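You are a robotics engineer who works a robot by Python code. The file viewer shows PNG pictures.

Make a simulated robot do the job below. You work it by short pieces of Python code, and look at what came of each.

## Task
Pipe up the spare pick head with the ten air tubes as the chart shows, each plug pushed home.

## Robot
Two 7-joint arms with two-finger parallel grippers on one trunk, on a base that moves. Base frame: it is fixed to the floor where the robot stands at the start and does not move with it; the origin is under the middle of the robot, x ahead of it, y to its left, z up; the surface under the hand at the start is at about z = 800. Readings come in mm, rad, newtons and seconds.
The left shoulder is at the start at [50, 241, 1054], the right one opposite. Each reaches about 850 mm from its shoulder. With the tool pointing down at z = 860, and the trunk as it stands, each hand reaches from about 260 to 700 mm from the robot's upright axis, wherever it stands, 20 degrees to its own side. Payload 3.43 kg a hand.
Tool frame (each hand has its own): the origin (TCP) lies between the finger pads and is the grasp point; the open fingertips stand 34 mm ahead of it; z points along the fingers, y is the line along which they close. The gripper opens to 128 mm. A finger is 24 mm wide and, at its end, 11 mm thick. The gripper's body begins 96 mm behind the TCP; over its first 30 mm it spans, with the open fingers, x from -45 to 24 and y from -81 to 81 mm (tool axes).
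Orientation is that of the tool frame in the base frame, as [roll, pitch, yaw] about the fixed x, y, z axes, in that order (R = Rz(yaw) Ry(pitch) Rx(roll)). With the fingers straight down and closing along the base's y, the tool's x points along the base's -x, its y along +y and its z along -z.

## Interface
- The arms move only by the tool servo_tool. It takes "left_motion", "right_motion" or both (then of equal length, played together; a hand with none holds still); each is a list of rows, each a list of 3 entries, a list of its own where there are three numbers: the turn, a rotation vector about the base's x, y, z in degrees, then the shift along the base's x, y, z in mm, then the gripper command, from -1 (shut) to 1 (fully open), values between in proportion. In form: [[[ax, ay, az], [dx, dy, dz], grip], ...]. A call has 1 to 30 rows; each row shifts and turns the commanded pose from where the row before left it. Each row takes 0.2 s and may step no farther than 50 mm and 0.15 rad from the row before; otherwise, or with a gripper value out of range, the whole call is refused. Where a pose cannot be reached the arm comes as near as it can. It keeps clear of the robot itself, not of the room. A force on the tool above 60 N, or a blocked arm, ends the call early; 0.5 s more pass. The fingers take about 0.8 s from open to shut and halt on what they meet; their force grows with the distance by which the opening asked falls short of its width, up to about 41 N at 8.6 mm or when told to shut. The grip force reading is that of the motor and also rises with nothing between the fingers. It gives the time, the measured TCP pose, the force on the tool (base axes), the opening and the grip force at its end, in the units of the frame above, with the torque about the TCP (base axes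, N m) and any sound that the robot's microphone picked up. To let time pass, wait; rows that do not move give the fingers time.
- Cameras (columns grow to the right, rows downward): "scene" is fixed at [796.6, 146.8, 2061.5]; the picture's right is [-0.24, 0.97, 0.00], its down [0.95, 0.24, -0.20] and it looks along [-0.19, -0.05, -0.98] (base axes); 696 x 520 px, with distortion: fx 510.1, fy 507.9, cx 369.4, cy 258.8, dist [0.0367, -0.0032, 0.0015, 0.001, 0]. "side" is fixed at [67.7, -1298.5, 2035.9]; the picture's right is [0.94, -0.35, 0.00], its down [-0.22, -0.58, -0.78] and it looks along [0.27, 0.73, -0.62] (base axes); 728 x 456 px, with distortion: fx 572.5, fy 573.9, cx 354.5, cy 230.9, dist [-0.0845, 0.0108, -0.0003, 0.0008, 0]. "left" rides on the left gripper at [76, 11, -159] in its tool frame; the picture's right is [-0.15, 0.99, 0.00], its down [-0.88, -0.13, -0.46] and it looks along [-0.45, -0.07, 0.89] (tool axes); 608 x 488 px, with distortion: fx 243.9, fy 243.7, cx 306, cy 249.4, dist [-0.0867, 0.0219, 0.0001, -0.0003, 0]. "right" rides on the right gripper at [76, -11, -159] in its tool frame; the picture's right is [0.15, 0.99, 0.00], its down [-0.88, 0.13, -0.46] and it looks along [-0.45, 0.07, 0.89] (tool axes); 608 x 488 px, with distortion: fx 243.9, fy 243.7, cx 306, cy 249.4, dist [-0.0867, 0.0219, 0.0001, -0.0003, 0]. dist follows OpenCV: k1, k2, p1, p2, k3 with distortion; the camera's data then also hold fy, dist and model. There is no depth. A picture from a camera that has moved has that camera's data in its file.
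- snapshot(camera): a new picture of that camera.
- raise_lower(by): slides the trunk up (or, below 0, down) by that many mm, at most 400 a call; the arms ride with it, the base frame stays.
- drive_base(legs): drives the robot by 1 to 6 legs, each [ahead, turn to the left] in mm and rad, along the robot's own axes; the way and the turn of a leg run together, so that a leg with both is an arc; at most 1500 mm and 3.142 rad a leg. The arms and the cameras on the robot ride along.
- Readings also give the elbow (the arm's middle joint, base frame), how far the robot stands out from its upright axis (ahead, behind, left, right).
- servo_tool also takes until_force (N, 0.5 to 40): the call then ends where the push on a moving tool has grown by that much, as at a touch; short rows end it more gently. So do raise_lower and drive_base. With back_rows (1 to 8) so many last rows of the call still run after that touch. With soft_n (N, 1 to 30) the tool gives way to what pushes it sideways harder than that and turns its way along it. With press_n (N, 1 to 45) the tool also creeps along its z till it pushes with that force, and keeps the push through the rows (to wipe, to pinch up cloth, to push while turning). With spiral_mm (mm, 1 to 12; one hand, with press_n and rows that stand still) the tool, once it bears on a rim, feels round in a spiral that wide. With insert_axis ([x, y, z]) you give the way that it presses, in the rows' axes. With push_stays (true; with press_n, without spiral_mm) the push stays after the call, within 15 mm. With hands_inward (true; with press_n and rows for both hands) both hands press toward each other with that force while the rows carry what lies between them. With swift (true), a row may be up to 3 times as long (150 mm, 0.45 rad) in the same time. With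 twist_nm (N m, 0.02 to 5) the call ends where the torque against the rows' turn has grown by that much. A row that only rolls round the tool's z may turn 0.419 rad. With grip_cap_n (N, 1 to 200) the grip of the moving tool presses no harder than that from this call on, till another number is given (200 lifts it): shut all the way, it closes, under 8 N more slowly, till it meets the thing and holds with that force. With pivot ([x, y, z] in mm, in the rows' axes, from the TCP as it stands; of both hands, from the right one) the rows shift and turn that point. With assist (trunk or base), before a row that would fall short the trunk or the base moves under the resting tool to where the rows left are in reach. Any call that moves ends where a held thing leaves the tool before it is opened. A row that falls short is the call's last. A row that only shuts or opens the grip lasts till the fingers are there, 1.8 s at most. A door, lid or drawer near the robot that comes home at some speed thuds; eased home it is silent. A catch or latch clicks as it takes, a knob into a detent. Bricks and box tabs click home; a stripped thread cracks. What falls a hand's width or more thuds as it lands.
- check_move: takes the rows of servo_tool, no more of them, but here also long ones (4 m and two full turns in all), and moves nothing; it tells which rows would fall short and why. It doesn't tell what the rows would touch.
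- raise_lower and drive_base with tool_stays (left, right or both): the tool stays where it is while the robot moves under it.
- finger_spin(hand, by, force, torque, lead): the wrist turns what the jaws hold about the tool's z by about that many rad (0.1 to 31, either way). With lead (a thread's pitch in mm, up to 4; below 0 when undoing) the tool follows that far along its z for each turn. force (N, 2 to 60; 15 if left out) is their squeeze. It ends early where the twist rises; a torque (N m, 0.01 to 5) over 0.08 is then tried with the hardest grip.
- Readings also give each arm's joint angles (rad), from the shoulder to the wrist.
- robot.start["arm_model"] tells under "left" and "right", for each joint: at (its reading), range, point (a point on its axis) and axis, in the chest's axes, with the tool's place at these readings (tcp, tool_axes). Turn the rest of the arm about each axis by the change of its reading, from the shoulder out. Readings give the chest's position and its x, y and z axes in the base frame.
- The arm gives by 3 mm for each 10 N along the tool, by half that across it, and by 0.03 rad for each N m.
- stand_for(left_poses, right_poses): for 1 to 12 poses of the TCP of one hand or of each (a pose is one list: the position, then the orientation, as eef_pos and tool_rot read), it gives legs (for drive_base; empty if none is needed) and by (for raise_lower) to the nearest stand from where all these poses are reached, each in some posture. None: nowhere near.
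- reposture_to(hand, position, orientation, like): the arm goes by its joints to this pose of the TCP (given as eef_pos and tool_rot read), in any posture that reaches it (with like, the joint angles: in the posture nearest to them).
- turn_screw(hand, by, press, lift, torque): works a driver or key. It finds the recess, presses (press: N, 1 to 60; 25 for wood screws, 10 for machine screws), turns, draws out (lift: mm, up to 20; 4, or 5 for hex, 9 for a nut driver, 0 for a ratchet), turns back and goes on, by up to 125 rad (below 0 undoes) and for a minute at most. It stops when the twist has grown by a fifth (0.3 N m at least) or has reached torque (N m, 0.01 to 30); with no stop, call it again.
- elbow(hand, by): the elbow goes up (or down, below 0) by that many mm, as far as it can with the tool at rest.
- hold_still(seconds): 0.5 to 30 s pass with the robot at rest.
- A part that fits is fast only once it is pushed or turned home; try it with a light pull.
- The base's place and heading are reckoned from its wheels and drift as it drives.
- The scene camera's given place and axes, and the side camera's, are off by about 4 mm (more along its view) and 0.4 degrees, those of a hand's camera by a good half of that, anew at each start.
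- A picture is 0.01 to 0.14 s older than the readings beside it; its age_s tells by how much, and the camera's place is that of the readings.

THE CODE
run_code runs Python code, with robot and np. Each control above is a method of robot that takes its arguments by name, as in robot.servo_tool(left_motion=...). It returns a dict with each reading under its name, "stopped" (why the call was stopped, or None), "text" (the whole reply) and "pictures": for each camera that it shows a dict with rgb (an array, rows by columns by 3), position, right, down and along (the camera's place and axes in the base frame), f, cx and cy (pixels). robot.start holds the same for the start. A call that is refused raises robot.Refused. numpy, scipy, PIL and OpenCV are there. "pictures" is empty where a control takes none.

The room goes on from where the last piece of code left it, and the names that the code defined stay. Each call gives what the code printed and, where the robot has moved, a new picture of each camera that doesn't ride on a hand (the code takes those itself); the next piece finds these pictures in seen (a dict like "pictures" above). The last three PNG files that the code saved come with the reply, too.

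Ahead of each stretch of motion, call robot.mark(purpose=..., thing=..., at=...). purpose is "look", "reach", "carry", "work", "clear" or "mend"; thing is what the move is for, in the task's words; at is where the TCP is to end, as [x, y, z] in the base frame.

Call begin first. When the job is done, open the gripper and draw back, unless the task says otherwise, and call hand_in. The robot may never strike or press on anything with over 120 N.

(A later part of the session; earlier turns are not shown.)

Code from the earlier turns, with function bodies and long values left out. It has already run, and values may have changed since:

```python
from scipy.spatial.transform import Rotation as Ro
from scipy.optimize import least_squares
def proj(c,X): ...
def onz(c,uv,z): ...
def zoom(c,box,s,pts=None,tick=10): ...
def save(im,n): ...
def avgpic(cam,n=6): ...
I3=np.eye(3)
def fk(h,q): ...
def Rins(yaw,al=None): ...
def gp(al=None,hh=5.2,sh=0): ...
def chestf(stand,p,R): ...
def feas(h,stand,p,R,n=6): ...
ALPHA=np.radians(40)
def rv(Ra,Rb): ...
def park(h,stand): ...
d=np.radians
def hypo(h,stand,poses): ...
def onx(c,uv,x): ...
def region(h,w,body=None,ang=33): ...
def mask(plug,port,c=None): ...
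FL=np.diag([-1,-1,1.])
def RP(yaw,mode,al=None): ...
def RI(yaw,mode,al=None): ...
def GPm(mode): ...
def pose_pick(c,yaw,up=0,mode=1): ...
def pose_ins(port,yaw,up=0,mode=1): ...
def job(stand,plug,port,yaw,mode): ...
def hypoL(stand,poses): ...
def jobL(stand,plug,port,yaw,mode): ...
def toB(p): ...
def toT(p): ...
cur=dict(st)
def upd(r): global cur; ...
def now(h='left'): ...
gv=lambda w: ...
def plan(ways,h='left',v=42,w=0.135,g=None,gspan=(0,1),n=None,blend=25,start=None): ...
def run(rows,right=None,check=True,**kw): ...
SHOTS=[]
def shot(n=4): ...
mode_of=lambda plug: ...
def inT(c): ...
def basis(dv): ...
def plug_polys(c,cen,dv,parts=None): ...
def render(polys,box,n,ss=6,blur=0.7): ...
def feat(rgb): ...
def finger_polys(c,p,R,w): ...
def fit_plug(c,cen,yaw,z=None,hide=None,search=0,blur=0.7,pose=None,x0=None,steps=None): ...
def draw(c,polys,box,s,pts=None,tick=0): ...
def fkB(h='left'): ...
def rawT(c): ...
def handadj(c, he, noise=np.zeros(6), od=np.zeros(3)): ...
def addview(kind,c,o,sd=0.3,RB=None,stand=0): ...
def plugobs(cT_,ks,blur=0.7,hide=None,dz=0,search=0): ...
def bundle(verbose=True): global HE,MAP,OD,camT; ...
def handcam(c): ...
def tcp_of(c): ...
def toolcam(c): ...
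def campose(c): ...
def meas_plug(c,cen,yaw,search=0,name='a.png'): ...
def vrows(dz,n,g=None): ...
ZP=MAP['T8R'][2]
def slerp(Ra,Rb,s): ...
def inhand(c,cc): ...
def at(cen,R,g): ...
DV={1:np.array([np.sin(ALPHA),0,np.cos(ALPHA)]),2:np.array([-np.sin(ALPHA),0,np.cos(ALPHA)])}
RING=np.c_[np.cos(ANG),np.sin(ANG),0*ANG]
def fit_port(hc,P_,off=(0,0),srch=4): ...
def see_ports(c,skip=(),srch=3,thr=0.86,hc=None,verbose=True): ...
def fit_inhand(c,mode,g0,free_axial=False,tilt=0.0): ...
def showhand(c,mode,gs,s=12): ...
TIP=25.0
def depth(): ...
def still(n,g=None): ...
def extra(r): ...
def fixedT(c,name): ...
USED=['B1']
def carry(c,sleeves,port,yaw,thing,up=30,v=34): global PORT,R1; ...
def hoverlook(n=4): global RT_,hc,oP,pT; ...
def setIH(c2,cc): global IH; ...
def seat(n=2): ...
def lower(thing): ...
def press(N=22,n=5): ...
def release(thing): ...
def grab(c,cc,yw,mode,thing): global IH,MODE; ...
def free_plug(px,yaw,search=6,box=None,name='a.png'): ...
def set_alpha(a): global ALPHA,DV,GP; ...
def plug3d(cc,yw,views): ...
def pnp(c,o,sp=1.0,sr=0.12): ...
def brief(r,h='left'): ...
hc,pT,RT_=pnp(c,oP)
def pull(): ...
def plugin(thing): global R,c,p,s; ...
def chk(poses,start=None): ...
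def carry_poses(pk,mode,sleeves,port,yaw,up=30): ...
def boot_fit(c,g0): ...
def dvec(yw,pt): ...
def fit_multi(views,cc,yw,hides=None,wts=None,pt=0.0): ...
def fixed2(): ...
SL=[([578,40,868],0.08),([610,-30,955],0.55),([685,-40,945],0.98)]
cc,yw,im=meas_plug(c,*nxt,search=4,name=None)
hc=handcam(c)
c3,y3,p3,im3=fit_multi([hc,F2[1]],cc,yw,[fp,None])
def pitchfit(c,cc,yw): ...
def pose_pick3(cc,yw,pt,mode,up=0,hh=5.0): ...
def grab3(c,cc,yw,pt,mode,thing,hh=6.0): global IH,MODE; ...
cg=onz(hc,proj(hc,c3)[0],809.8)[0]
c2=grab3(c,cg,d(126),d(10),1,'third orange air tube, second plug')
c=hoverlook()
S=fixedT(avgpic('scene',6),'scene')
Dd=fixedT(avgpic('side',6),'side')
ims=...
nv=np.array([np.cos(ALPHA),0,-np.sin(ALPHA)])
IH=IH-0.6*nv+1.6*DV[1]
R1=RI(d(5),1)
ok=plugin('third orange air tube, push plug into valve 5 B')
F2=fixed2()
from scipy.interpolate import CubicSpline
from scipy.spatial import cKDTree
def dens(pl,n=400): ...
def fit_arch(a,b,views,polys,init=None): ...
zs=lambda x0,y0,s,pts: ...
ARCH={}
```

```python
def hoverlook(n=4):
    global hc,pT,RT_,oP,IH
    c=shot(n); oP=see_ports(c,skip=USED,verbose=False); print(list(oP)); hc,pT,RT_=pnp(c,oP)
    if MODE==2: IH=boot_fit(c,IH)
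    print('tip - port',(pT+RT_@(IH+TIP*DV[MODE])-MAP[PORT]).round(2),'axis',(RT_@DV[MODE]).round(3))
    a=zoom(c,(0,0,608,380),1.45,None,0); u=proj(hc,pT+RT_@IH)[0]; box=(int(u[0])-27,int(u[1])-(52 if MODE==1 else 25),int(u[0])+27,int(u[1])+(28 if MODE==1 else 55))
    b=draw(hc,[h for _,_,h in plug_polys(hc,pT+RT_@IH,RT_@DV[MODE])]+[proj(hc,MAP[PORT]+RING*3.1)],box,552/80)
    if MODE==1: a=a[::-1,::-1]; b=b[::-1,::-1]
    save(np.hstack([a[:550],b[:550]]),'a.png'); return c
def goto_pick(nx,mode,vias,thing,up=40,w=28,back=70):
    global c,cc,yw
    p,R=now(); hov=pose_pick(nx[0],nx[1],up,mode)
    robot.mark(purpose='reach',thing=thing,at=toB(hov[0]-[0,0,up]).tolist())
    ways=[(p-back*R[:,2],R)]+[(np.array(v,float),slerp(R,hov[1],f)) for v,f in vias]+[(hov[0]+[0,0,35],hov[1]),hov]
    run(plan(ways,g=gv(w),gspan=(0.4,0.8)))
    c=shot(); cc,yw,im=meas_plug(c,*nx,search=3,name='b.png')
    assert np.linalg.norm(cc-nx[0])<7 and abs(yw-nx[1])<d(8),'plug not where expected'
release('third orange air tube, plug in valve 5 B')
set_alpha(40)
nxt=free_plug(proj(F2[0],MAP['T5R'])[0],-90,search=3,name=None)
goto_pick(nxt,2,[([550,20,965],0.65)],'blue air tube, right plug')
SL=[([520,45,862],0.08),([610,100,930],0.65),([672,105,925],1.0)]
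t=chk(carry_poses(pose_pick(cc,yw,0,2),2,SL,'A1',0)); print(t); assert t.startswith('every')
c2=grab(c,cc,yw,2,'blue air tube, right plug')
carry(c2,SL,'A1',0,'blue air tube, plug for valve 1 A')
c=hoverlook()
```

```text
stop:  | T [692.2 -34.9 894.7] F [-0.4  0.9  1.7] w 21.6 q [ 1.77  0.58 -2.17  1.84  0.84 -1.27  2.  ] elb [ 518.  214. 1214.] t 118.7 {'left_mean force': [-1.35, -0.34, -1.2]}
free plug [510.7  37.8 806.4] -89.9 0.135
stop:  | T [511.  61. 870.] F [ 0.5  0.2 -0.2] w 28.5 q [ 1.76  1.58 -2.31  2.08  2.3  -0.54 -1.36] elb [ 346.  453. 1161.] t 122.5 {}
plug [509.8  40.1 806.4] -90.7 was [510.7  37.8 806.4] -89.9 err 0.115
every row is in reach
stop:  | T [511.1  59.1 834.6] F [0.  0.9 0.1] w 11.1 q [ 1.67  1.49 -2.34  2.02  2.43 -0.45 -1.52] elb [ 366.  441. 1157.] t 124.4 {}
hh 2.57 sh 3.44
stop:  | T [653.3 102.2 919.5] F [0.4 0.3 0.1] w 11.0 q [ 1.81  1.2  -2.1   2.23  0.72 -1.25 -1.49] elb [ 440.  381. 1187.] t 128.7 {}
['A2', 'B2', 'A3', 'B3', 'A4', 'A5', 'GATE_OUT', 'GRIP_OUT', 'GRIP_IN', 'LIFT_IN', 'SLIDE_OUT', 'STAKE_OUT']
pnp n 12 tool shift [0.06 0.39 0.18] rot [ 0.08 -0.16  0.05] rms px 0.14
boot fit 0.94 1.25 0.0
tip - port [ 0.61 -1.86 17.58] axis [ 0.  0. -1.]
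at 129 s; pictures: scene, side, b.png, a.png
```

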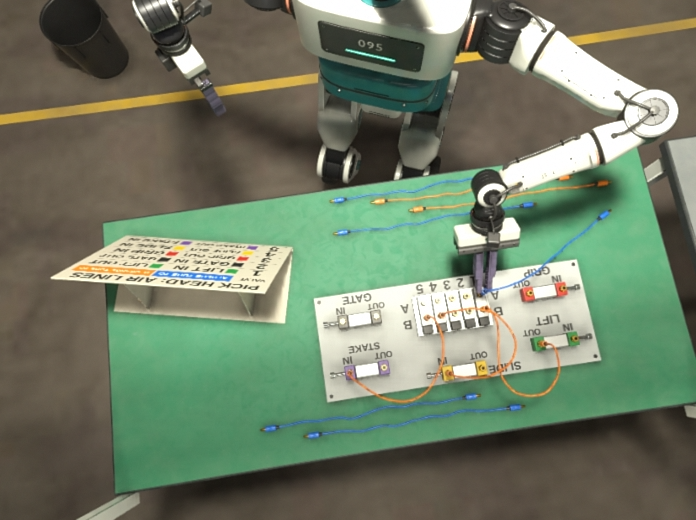

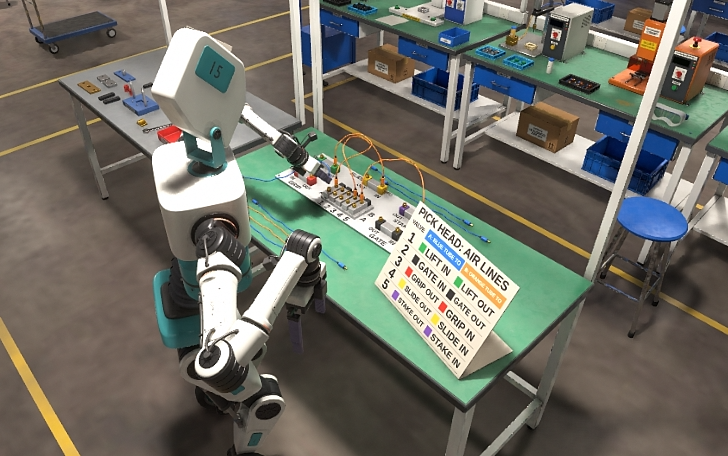

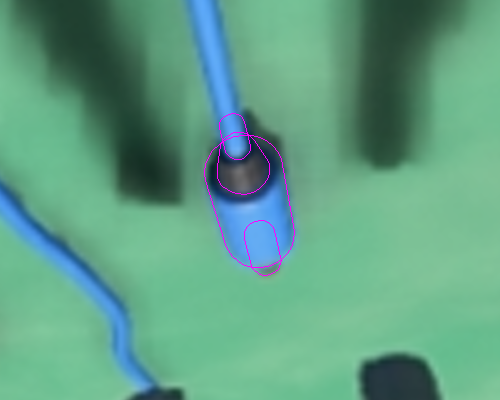

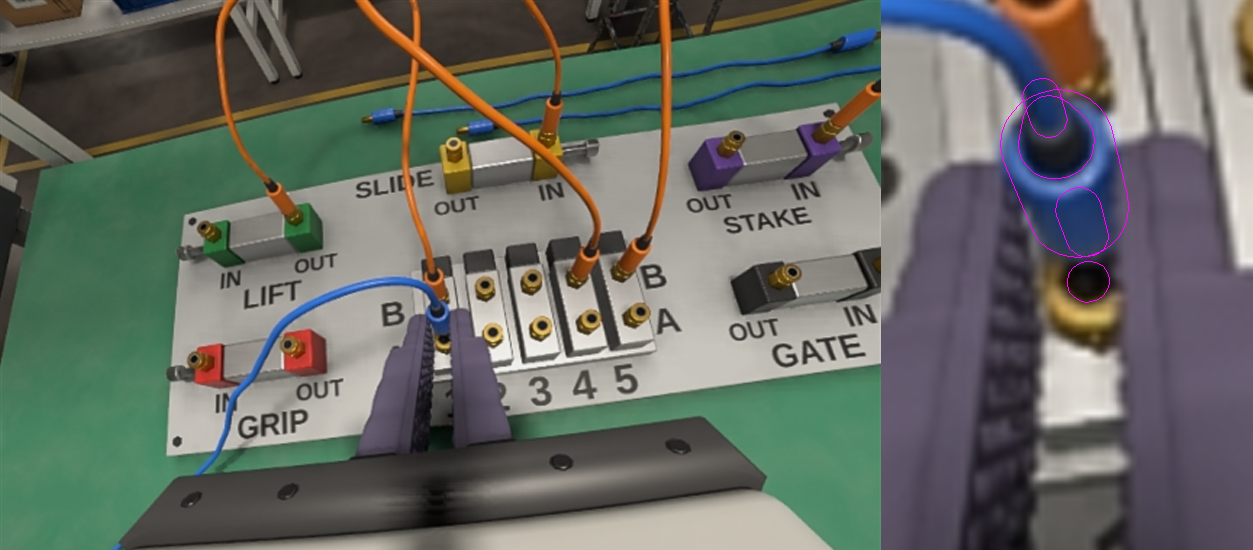

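```python
ok=plugin('blue air tube, push plug into valve 1 A'); print(ok)
nxt=free_plug((605,215),125,name=None)
ims=[zoom(x,(275,195,335,260),6,tick=0) for x in SHOTS[-3:]]
save(np.hstack(ims),'a.png')
```

```text
stop: stopped in row 11 (left hand): the force on the tool changed by as muc | T [653.9 102.9 897.4] F [0.  0.6 0.3] w 10.7 q [ 1.78  1.18 -2.15  2.21  0.64 -1.22 -1.42] elb [ 444.  375. 1184.] t 131.3 {}
pnp n 12 tool shift [ 0.42  1.27 -0.87] rot [ 0.11 -0.12 -0.03] rms px 0.15
sleeve - port [ 0.25 -0.3  19.53]
stop:  | T [653.4 103.1 891.1] F [-5.3  5.  19.6] w 10.7 q [ 1.74  1.16 -2.15  2.2   0.6  -1.22 -1.4 ] elb [ 447.  376. 1183.] t 132.7 {'left_mean force': [-4.62, 2.43, 12.05], 'heard': 'snap'}
pnp n 12 tool shift [-1.09  0.89 -0.93] rot [ 0.13 -0.1   0.01] rms px 0.15
sleeve - port [ 0.35 -0.35 14.15]
stop:  | T [653.4 102.9 894. ] F [-1.6  3.3 -4.2] w 10.7 q [ 1.76  1.18 -2.14  2.2   0.66 -1.22 -1.44] elb [ 444.  374. 1184.] t 134.2 {'left_mean force': [-1.35, 1.95, -1.69]}
pnp n 12 tool shift [ 0.47  0.28 -0.67] rot [ 0.09 -0.12 -0.04] rms px 0.16
sleeve - port [ 0.28 -0.24 15.61]
heard snap pull -4.2 collet 19.5 pressed 14.1 pulled 15.6
False
free plug [526.4 461.  806.4] 118.1 0.075
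at 134 s; pictures: scene, side, a.png
```

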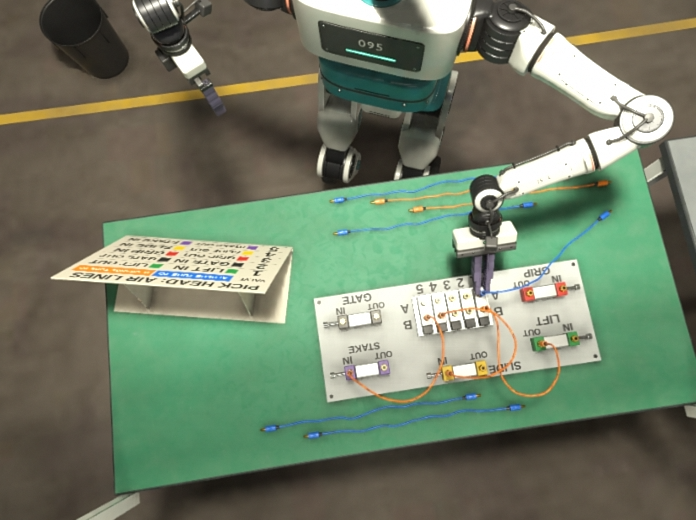

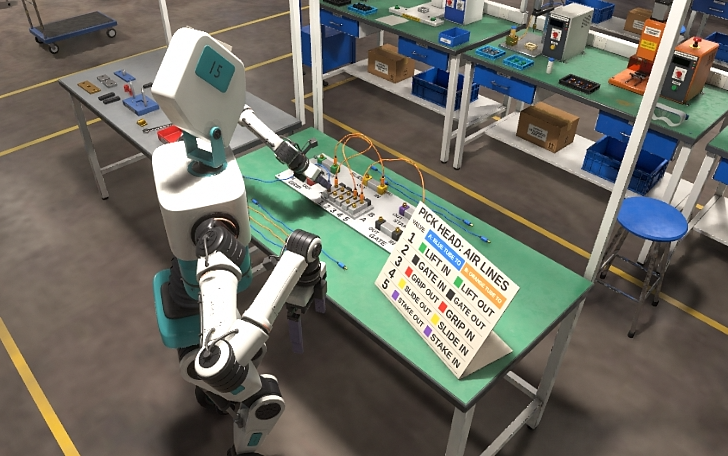

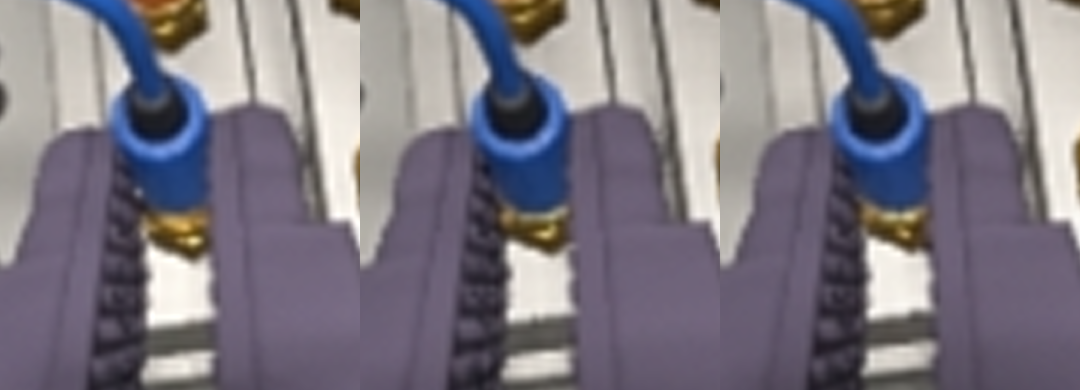

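```python
def pull():
    Fz=max(cur['left_contact_force'][2],0)
    if Fz>6: run(vrows(Fz/1.9,2),check=False)
    return run(still(6),press_n=3.5,insert_axis=[0,0,1],check=False)
robot.mark(purpose='work',thing='blue air tube, press plug home in valve 1 A',at=toB(at(MAP[PORT]+[0,0,12],R1,IH)[0]).tolist())
r=press(22,6); s1=seat()[0]; r=pull(); s,p,R,c=seat()
```

```text
stop:  | T [652.3 103.8 891.6] F [-6.3  6.3 21.9] w 11.3 q [ 1.73  1.16 -2.14  2.2   0.58 -1.23 -1.39] elb [ 448.  375. 1181.] t 135.8 {'left_mean force': [-7.68, 3.41, 14.67]}
pnp n 12 tool shift [-0.38  1.12 -0.32] rot [ 0.14 -0.11 -0.  ] rms px 0.18
sleeve - port [ 0.7  -0.27 14.12]
stop:  | T [654.5 103.3 891.7] F [-3.9  4.8  3.9] w 11.3 q [ 1.74  1.17 -2.13  2.2   0.63 -1.22 -1.42] elb [ 449.  377. 1184.] t 136.5 {}
stop:  | T [654.5 103.5 892.1] F [-1.   2.4 -4.3] w 11.3 q [ 1.75  1.18 -2.13  2.2   0.65 -1.22 -1.44] elb [ 445.  377. 1184.] t 137.8 {'left_mean force': [-2.05, 1.94, -3.54]}
pnp n 12 tool shift [ 0.2   1.85 -0.21] rot [ 0.1  -0.24 -0.04] rms px 0.15
sleeve - port [ 0.83 -0.18 14.16]
at 138 s; pictures: scene, side
```

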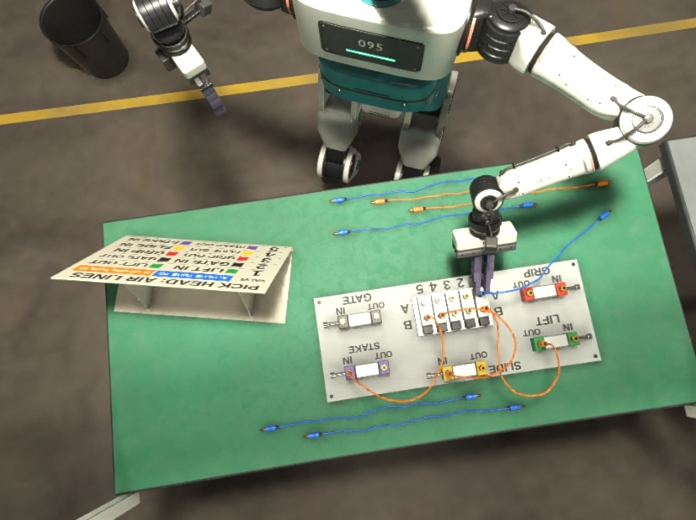

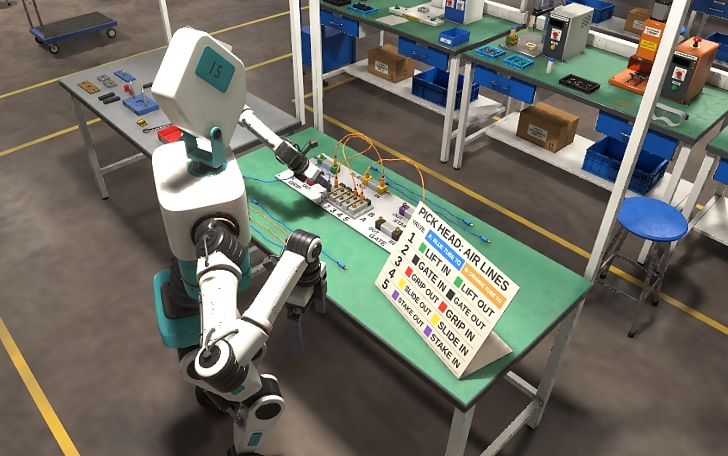

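```python
def grab(c,cc,yw,mode,thing):
    global IH,MODE
    tgt=pose_pick(cc,yw,0,mode); robot.mark(purpose='reach',thing=thing,at=toB(tgt[0]).tolist())
    r=run(plan([(tgt[0]+[0,0,18],tgt[1]),(tgt[0]+[0,0,0.8],tgt[1])],v=14,blend=8,start=campose(c)))
    c1=shot(1); z=0.65*campose(c1)[0][2]+0.35*now()[0][2]; dz=float(np.clip(tgt[0][2]-0.4-z,-4,1)) if r['left_contact_force'][2]<2 else 0.5
    r=run([[[0,0,0],[0,0,dz],gv(24)],[[0,0,0],[0,0,0],-1]],check=False)
    c2=shot(2); MODE=mode; g=inhand(c2,cc); s=1 if MODE==1 else -1; corner=np.array([-12*s,0,34.]); up=np.array([s*np.cos(ALPHA),0,-np.sin(ALPHA)])
    hh=(g-corner)@up; sh=(g-corner)@DV[MODE]; print('dz',round(dz,1),'hh',round(hh,2),'sh',round(sh,2))
    hh=6.0 if r['left_contact_force'][2]>2.5 else np.clip(0.6*hh+0.4*5.4,3,6.3)
    IH=corner+up*hh+DV[MODE]*(sh+(1.2 if mode==1 else 0))
    assert 9.5<r['left_grip_width']<12.5,'grip width'
    return c2
release('blue air tube, plug in valve 1 A')
goto_pick(nxt,1,[([560,250,990],0.6)],'blue air tube, second plug')
SL=[([536,445,865],0.08),([645,370,950],0.55),([795,315,945],0.98)]
t=chk(carry_poses(pose_pick(cc,yw,0,1),1,SL,'LIFT_IN',-12)); print(t); assert t.startswith('every')
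c2=grab(c,cc,yw,1,'blue air tube, second plug')
carry(c2,SL,'LIFT_IN',-12,'blue air tube, plug for LIFT IN')
c=hoverlook()
```

```text
stop:  | T [654.8 104.1 893.2] F [-0.3  1.2  0.1] w 21.2 q [ 1.75  1.18 -2.13  2.2   0.65 -1.22 -1.44] elb [ 445.  377. 1184.] t 139.8 {'left_mean force': [-0.61, 0.13, -0.51]}
stop:  | T [535.  442.7 872.3] F [-0.8 -0.9 -0.7] w 28.3 q [ 1.74  1.39 -2.25  1.64  1.22 -1.87 -0.4 ] elb [ 396.  421. 1166.] t 144.1 {}
plug [525.3 461.8 806.4] 117.4 was [526.4 461.  806.4] 118.1 err 0.121
every row is in reach
stop:  | T [537.4 439.6 831.4] F [0.3 0.4 2.2] w 28.4 q [ 1.62  1.31 -2.26  1.57  1.24 -1.74 -0.37] elb [ 415.  409. 1160.] t 145.2 {}
stop:  | T [537.2 439.5 831.4] F [-0.4 -0.4  0. ] w 11.3 q [ 1.62  1.31 -2.26  1.57  1.24 -1.74 -0.37] elb [ 415.  409. 1160.] t 146.4 {}
dz 0.5 hh 5.91 sh 5.37
stop:  | T [791.5 309.3 923.6] F [-0.1 -0.4  0.1] w 11.3 q [ 1.73  1.52 -1.94  1.54  1.37 -0.68  0.33] elb [ 364.  445. 1165.] t 150.2 {}
['B2', 'GRIP_OUT', 'GRIP_IN', 'LIFT_IN', 'SLIDE_OUT']
pnp n 5 tool shift [ 0.27 -0.34 -0.02] rot [0.1  0.03 0.03] rms px 0.2
tip - port [-0.5   2.81 19.51] axis [ 0.  0. -1.]
at 150 s; pictures: scene, side, b.png, a.png
```

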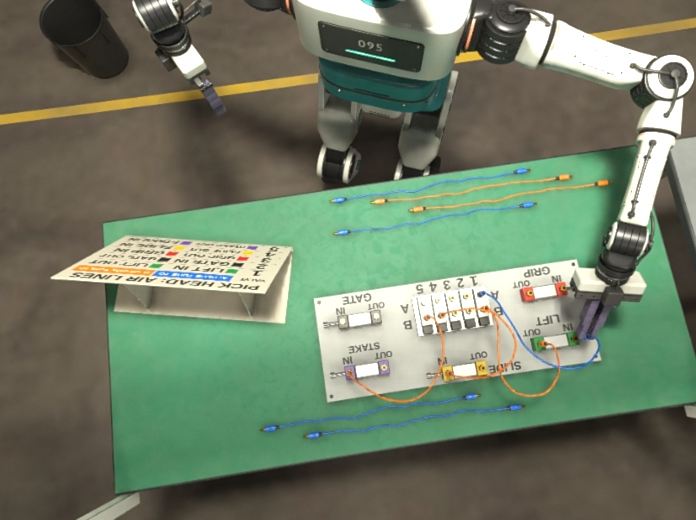

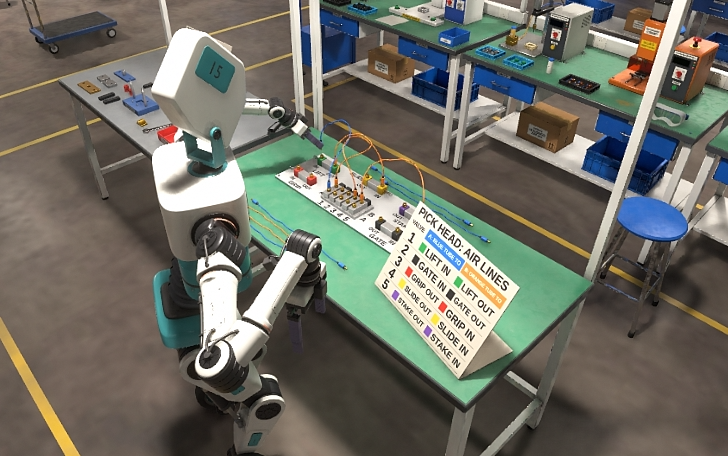

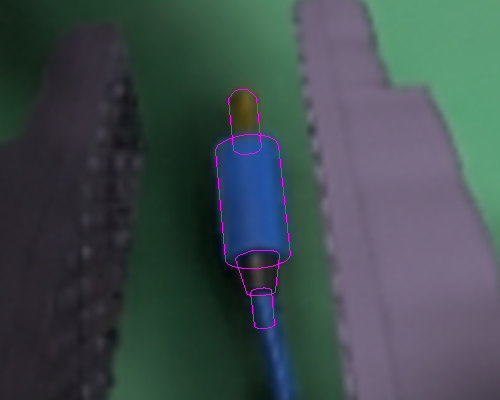

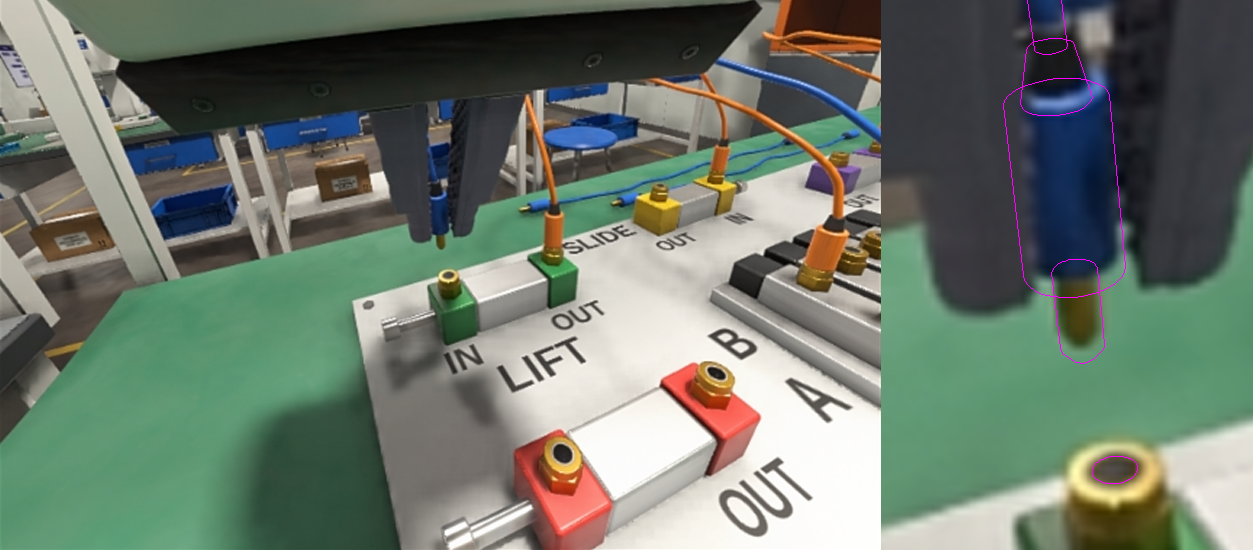

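```python
pitchfit(SHOTS[-4],cc,yw)
IH=IH-1.8*DV[1]; set_alpha(38.5); R1=RI(d(-12),1)
ok=plugin('blue air tube, push plug into LIFT IN'); print(ok)
save(np.hstack([zoom(x,(275,180,335,260),5,tick=0)[::-1,::-1] for x in SHOTS[-3:]]),'a.png')
```

```text
pitch fit [525.5 461.5 807.6] [116.9  -5.6] 0.114
stop: stopped in row 12 (left hand): the force on the tool changed by as muc | T [792.4 305.6 894.3] F [ 0.5  1.3 -0.3] w 11.3 q [ 1.66  1.46 -1.96  1.5   1.36 -0.61  0.37] elb [ 379.  433. 1172.] t 153.1 {}
drop SLIDE_OUT 1.0
pnp n 3 tool shift [0.67 0.95 0.38] rot [-0.11 -0.04  0.  ] rms px 0.1
sleeve - port [ 0.7  -0.59 17.21]
stop:  | T [791.7 305.6 888.7] F [-4.6  4.4 17.9] w 11.3 q [ 1.62  1.46 -1.97  1.5   1.32 -0.56  0.41] elb [ 378.  436. 1166.] t 154.3 {'left_mean force': [-2.49, 2.21, 10.91], 'heard': 'snap'}
pnp n 3 tool shift [ 0.34 -0.26  0.06] rot [ 0.09  0.07 -0.07] rms px 0.16
sleeve - port [ 0.38 -0.35 11.1 ]
stop:  | T [792.1 305.6 888.9] F [0.4 2.2 7.1] w 11.3 q [ 1.63  1.47 -1.96  1.5   1.34 -0.58  0.39] elb [ 380.  437. 1170.] t 155.0 {}
stop:  | T [793.1 305.4 889.2] F [ 3.  -0.8 -3.8] w 11.3 q [ 1.63  1.46 -1.95  1.49  1.36 -0.61  0.37] elb [ 382.  431. 1169.] t 156.6 {'left_mean force': [3.54, 1.48, -3.34]}
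drop STAKE_OUT 1.8
pnp n 3 tool shift [0.58 0.15 0.47] rot [ 0.03  0.04 -0.04] rms px 0.15
sleeve - port [ 0.77 -0.33 11.36]
heard snap pull -3.8 collet 17.2 pressed 11.1 pulled 11.4
True
at 157 s; pictures: scene, side, a.png
```

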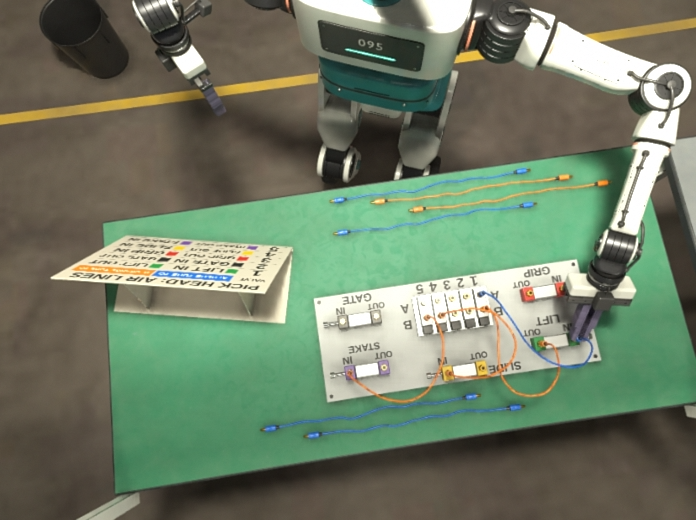

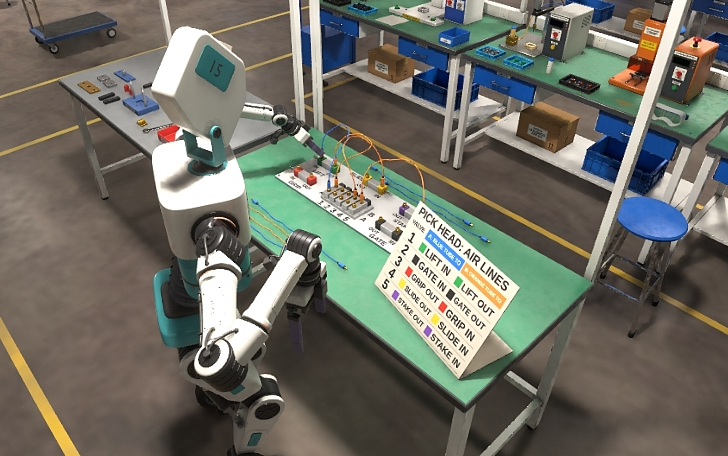

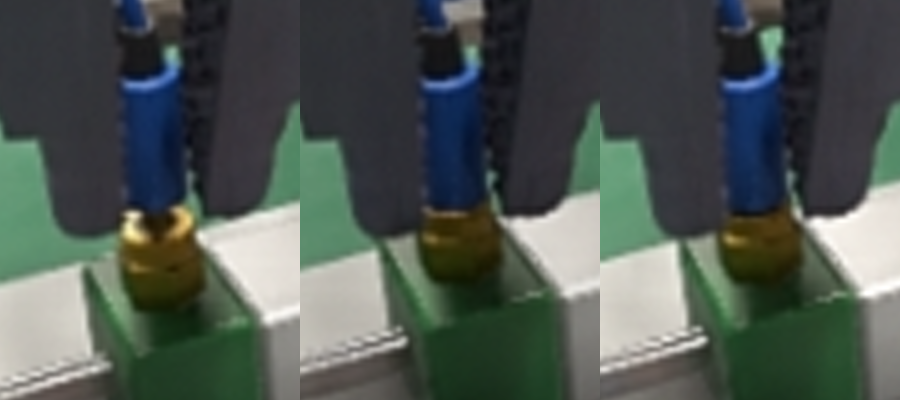

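```python
release('blue air tube, plug in LIFT IN')
set_alpha(40)
nxt=free_plug(proj(F2[0],MAP['T4R'])[0],-90,search=3,name=None)
goto_pick(nxt,2,[([620,250,1010],0.2),([500,-60,970],0.85)],'second blue air tube, right plug',back=90)
SL=[([480,-215,865],0.0),([595,-245,1095],0.2),([735,-185,1010],0.85),([803,-150,950],1.0)]
t=chk(carry_poses(pose_pick(cc,yw,0,2),2,SL,'STAKE_OUT',0)); print(t); assert t.startswith('every')
c2=grab(c,cc,yw,2,'second blue air tube, right plug')
carry(c2,SL,'STAKE_OUT',0,'second blue air tube, plug for STAKE OUT')
c=hoverlook()
```

```text
stop:  | T [791.9 305.8 889.9] F [-0.3 -1.   0.4] w 21.6 q [ 1.63  1.46 -1.95  1.49  1.36 -0.61  0.37] elb [ 382.  431. 1169.] t 157.7 {'left_mean force': [0.21, 0.06, -0.8]}
free plug [ 469.8 -198.1  806.4] -90.4 0.061
stop:  | T [ 469.  -178.7  875.4] F [ 0.3 -0.7 -0.3] w 27.5 q [ 1.42  0.82 -1.9   2.09  0.93 -0.41  0.4 ] elb [ 503.  284. 1131.] t 162.0 {}
plug [ 469.2 -195.8  806.4] -90.3 was [ 469.8 -198.1  806.4] -90.4 err 0.106
every row is in reach
stop:  | T [ 470.2 -175.3  831.4] F [ 0.8 -0.1  0.1] w 27.5 q [ 1.28  0.81 -1.89  2.02  0.82 -0.34  0.39] elb [ 494.  285. 1099.] t 163.2 {}
stop:  | T [ 470.8 -175.6  832.7] F [-1.4  0.2  0.2] w 11.0 q [ 1.28  0.81 -1.88  2.02  0.81 -0.35  0.4 ] elb [ 495.  281. 1101.] t 164.5 {}
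dz 0.3 hh 4.84 sh 4.29
stop:  | T [ 786.3 -148.4  918.3] F [-0.1  0.7 -0.6] w 11.0 q [ 1.73  0.22 -2.15  1.13  1.2  -1.01 -1.58] elb [ 514.  102. 1211.] t 170.1 {}
['SLIDE_OUT']
pnp n 1 tool shift [0.08 0.28 0.24] rot [ 0.03 -0.01  0.  ] rms px 0.02
boot fit 0.93 -0.25 0.25
tip - port [-2.81 -0.5  16.69] axis [-0. -0. -1.]
at 170 s; pictures: scene, side, b.png, a.png
```

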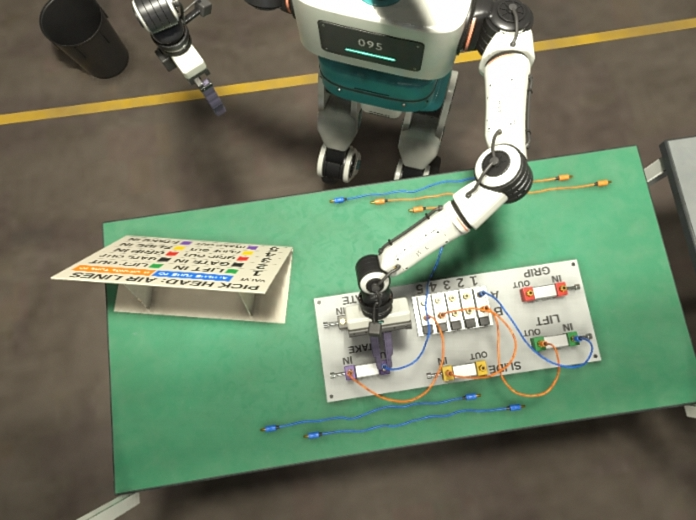

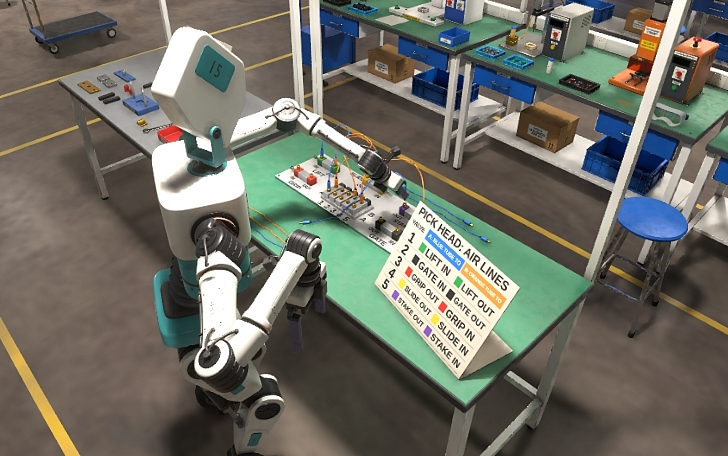

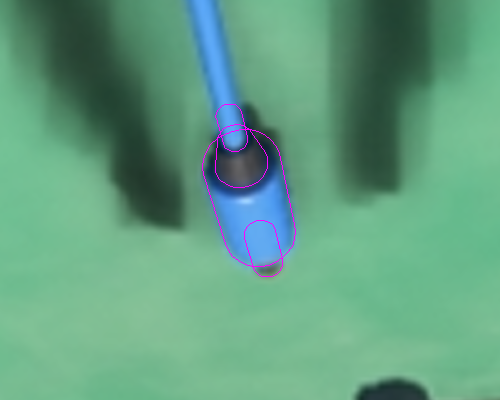

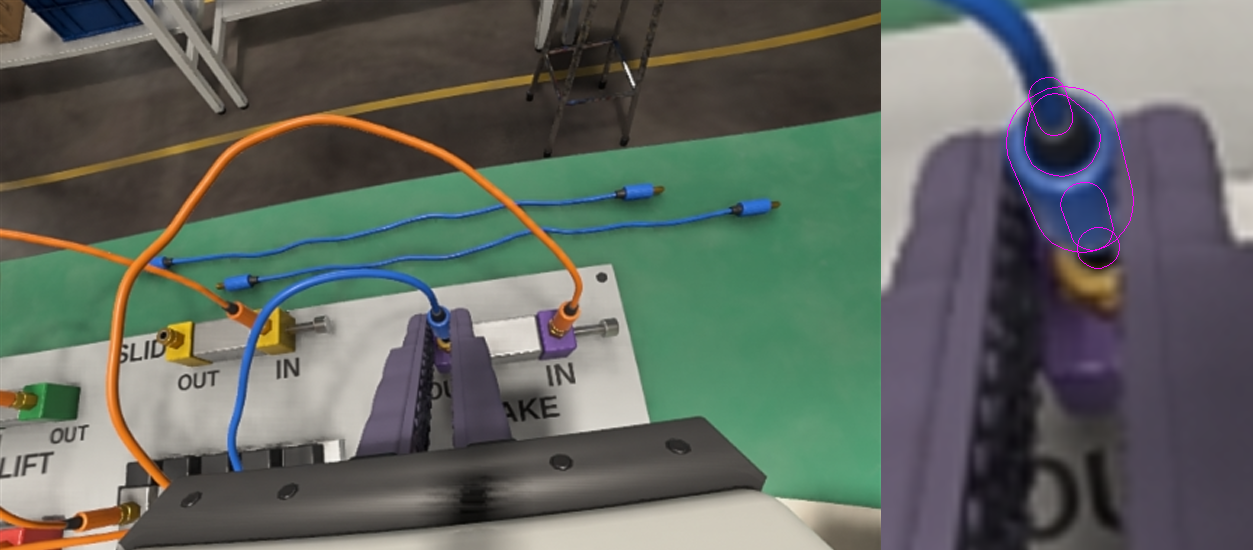

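```python
def fit_screw(hc,P_):
    u=proj(hc,P_)[0]; x0,y0=int(u[0])-6,int(u[1])-6
    if x0<0 or y0<0 or x0>594 or y0>300: return None
    I=hc['rgb'][y0:y0+13,x0:x0+13].astype(float).mean(-1); bg=np.median(I); W=np.clip((bg*0.85-I)/bg,0,None)
    edge=W.copy(); edge[1:-1,1:-1]=0
    if W.max()<0.3 or edge.max()>0.12: return None
    yy,xx=np.mgrid[:13,:13]; return np.array([x0+(W*xx).sum()/W.sum(),y0+(W*yy).sum()/W.sum()])
print(fit_screw(hc,MAP['sFR']),proj(hc,MAP['sFR']))
ok=plugin('second blue air tube, push plug into STAKE OUT'); print(ok)
F2=fixed2(); Dd=F2[1]; cg=onz(Dd,(305,221.5),ZP)[0]; x,(cc,dv),er=fit_plug(Dd,cg,d(130),search=6); print(cc,np.degrees(x[2]/25),er); nxt=(cc,x[2]/25)
save(np.vstack([draw(Dd,[h for _,_,h in plug_polys(Dd,cc,dv)],(280,180,380,240),8),zoom(F2[0],(390,215,490,290),8,proj(F2[0],cc),0)]),'a.png')
```

```text
[414.78 191.02] [[415.13 190.41]]
stop: stopped in row 12 (left hand): the force on the tool changed by as muc | T [ 792.2 -148.9  896. ] F [-2.6 -0.6  0.1] w 11.0 q [ 1.68  0.2  -2.15  1.09  1.18 -0.99 -1.6 ] elb [ 513.   97. 1193.] t 173.1 {}
pnp n 1 tool shift [0.07 1.13 1.07] rot [ 0.1  -0.02  0.02] rms px 0.05
sleeve - port [ 0.43 -0.95 19.99]
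stop:  | T [ 790.6 -148.3  889.1] F [-6.1  2.  15.6] w 11.0 q [ 1.66  0.2  -2.16  1.08  1.13 -0.98 -1.55] elb [ 514.   96. 1190.] t 174.4 {'left_mean force': [-5.04, -0.43, 11.4], 'heard': 'snap'}
pnp n 1 tool shift [0.15 0.35 0.37] rot [ 0.03 -0.01  0.  ] rms px 0.02
sleeve - port [ 0.81 -1.51 15.36]
stop:  | T [ 790.7 -148.5  889.3] F [-2.9  0.6  5.3] w 11.0 q [ 1.67  0.2  -2.15  1.09  1.14 -0.99 -1.56] elb [ 514.   95. 1192.] t 175.1 {}
stop:  | T [ 791.6 -150.4  889.9] F [-1.8 -0.5 -4.2] w 11.0 q [ 1.67  0.21 -2.14  1.08  1.16 -0.99 -1.58] elb [ 513.   98. 1189.] t 176.5 {'left_mean force': [-0.98, -0.26, -4.04]}
pnp n 1 tool shift [0.36 0.25 0.37] rot [ 0.03 -0.02 -0.01] rms px 0.03
sleeve - port [ 0.52 -1.26 15.19]
heard snap pull -4.2 collet 20.0 pressed 15.4 pulled 15.2
True
[529.64  54.17 806.41] 149.27088624892696 0.1063950882652874
at 177 s; pictures: scene, side, a.png
```

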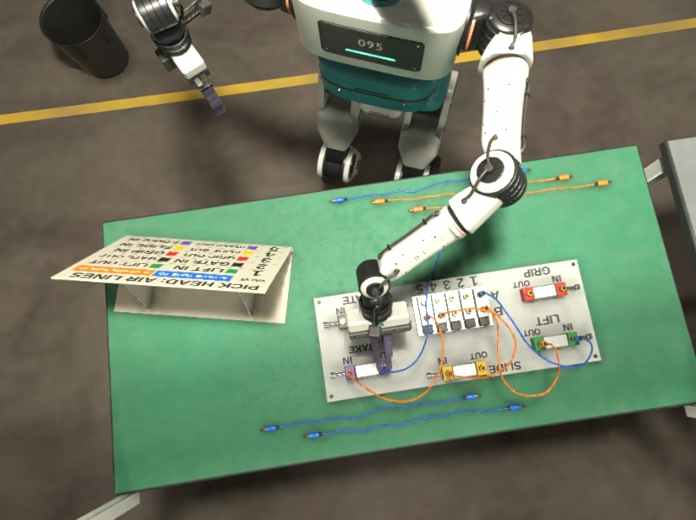

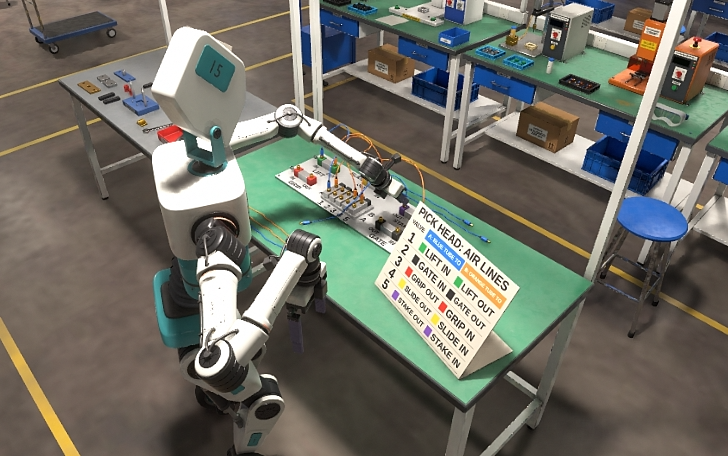

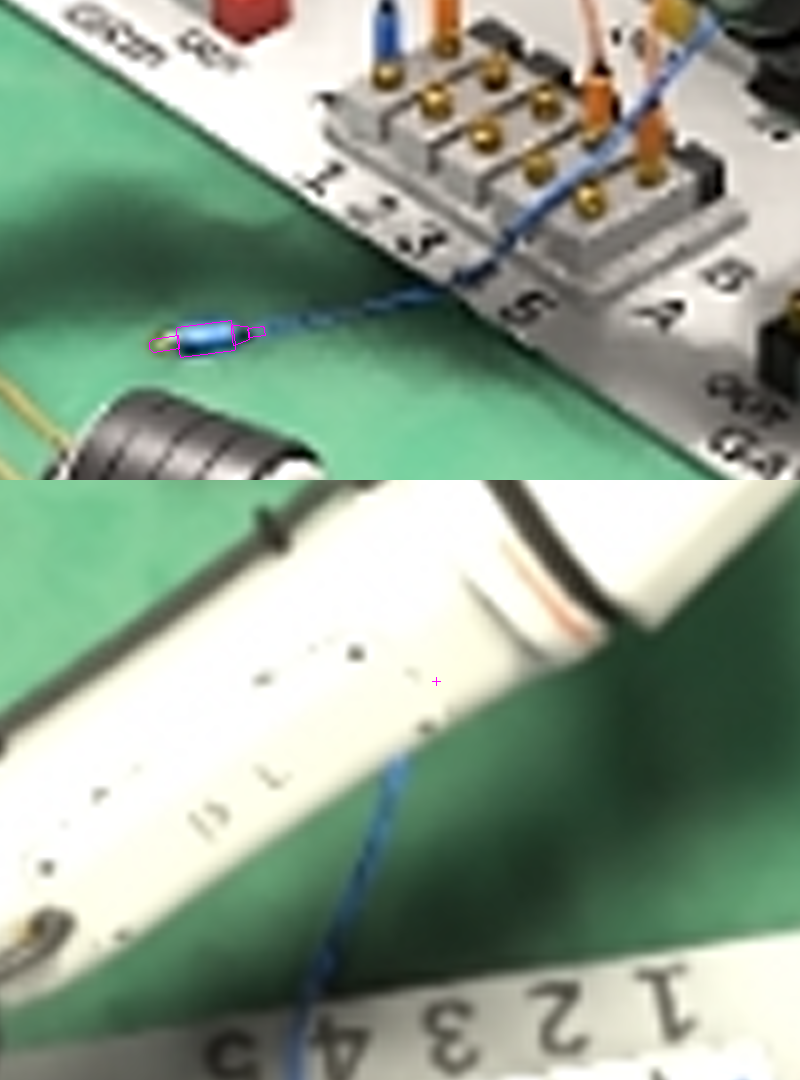

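```python
def press(N=22,n=6): return run(still(n),press_n=N,insert_axis=[0,0,-1],check=False)
SL=[([540,45,868],0.08),([590,-20,950],0.55),([655,-35,935],0.98)]
for al in (45,48):
  set_alpha(al)
  for y in (149,140):
    hov=pose_pick(nxt[0],d(y),42,1)
    print(al,y,chk([(p-80*R[:,2],R),(np.array([630,-70,1000.]),slerp(R,hov[1],0.5)),hov]+carry_poses(pose_pick(nxt[0],d(y),0,1),1,SL,'A5',3)))
set_alpha(46)
release('second blue air tube, plug in STAKE OUT')
p,R=now(); hov=pose_pick(nxt[0],d(143),42,1)
robot.mark(purpose='reach',thing='second blue air tube, second plug',at=toB(hov[0]-[0,0,42]).tolist())
r=run(plan([(p-80*R[:,2],R),(np.array([620,-70,995.]),slerp(R,hov[1],0.5)),(hov[0]+[5,-10,55],hov[1]),hov],g=gv(28),gspan=(0.4,0.8)))
c=shot(); cc,yw,im=meas_plug(c,*nxt,search=6,name=None); pitchfit(c,cc,yw)
hc=handcam(c); pp,RR=campose(c); fp=finger_polys(hc,pp,RR,c['w']+1); F2=fixed2()
c3,y3,p3,im3=fit_multi([hc,F2[1]],cc,yw,[fp,None]); save(np.hstack([im[:360],im3]),'a.png')
```

```text
45 149 every row is in reach
45 140 every row is in reach
48 149 every row is in reach
48 140 every row is in reach
stop:  | T [ 791.8 -150.4  890.2] F [-0.1 -0.7  0.4] w 21.2 q [ 1.67  0.2  -2.14  1.08  1.16 -0.99 -1.58] elb [ 516.   96. 1189.] t 178.5 {'left_mean force': [-0.58, -0.16, -0.4]}
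stop:  | T [543.7  46.7 878. ] F [-1.  -0.5 -0.4] w 27.2 q [ 1.63  0.46 -2.13  1.19  2.13 -1.82  0.37] elb [ 526.  171. 1176.] t 183.5 {}
plug [527.4  51.6 806.4] 148.6 was [529.6  54.2 806.4] 149.3 err 0.138
pitch fit [527.4  51.5 806.9] [148.5  -2.3] 0.136
3d plug [528.1  51.3 808.9] yaw 148.5 pitch -0.5
at 184 s; pictures: scene, side, a.png
```

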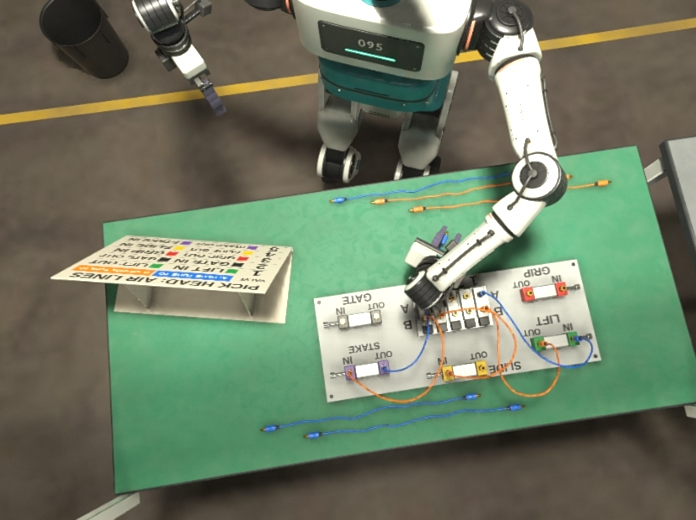

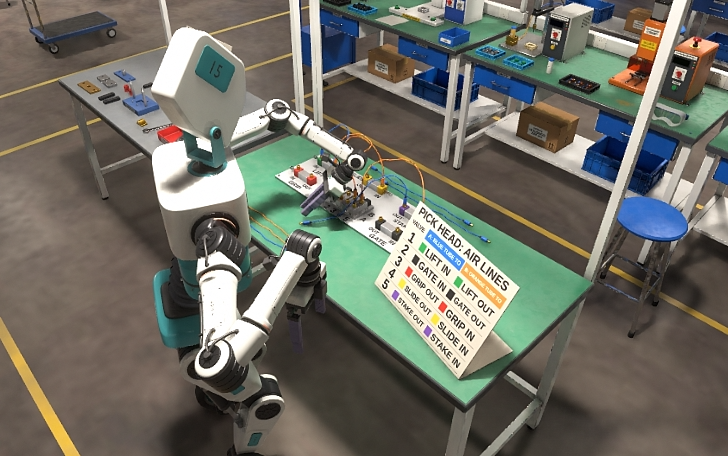

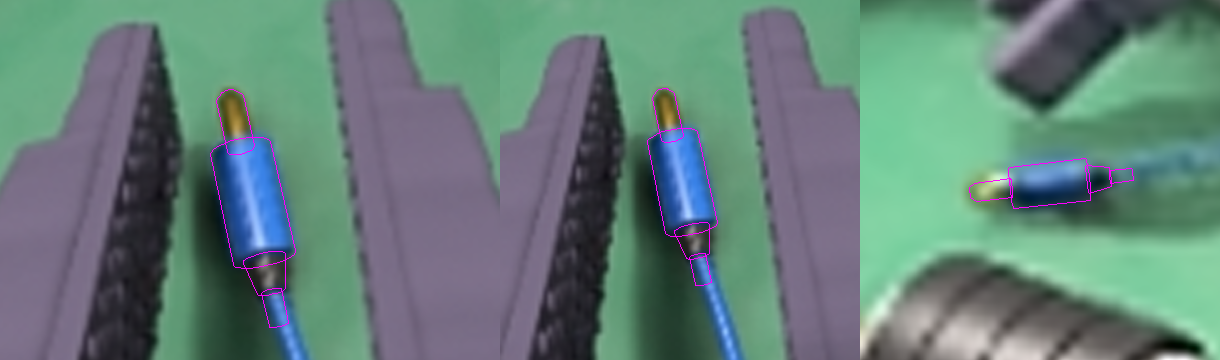

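```python
c2=grab(c,cc,d(146),1,'second blue air tube, second plug')
carry(c2,SL,'A5',3,'second blue air tube, plug for valve 5 A')
c=hoverlook()
```

```text
stop:  | T [543.8  37.7 833.4] F [ 0.3 -0.4  0.5] w 27.2 q [ 1.54  0.4  -2.14  1.08  2.13 -1.76  0.36] elb [ 524.  159. 1148.] t 184.9 {}
stop:  | T [543.8  37.7 833.4] F [-0.2 -0.1 -0.2] w 10.9 q [ 1.54  0.4  -2.14  1.08  2.13 -1.76  0.36] elb [ 524.  159. 1148.] t 185.7 {}
dz 0.3 hh 5.68 sh 4.77
stop:  | T [652.  -31.2 921.5] F [-0.2 -0.3  0.6] w 10.9 q [ 1.84  0.61 -2.19  2.04  0.78 -1.38  2.1 ] elb [ 511.  224. 1231.] t 189.4 {}
['A2', 'B2', 'A3', 'B3', 'A4', 'GATE_OUT', 'GATE_IN', 'GRIP_OUT', 'SLIDE_OUT']
pnp n 9 tool shift [-0.17  0.73 -0.89] rot [-0.04  0.01  0.01] rms px 0.35
tip - port [-2.24  1.97 18.42] axis [-0. -0. -1.]
at 189 s; pictures: scene, side, a.png
```

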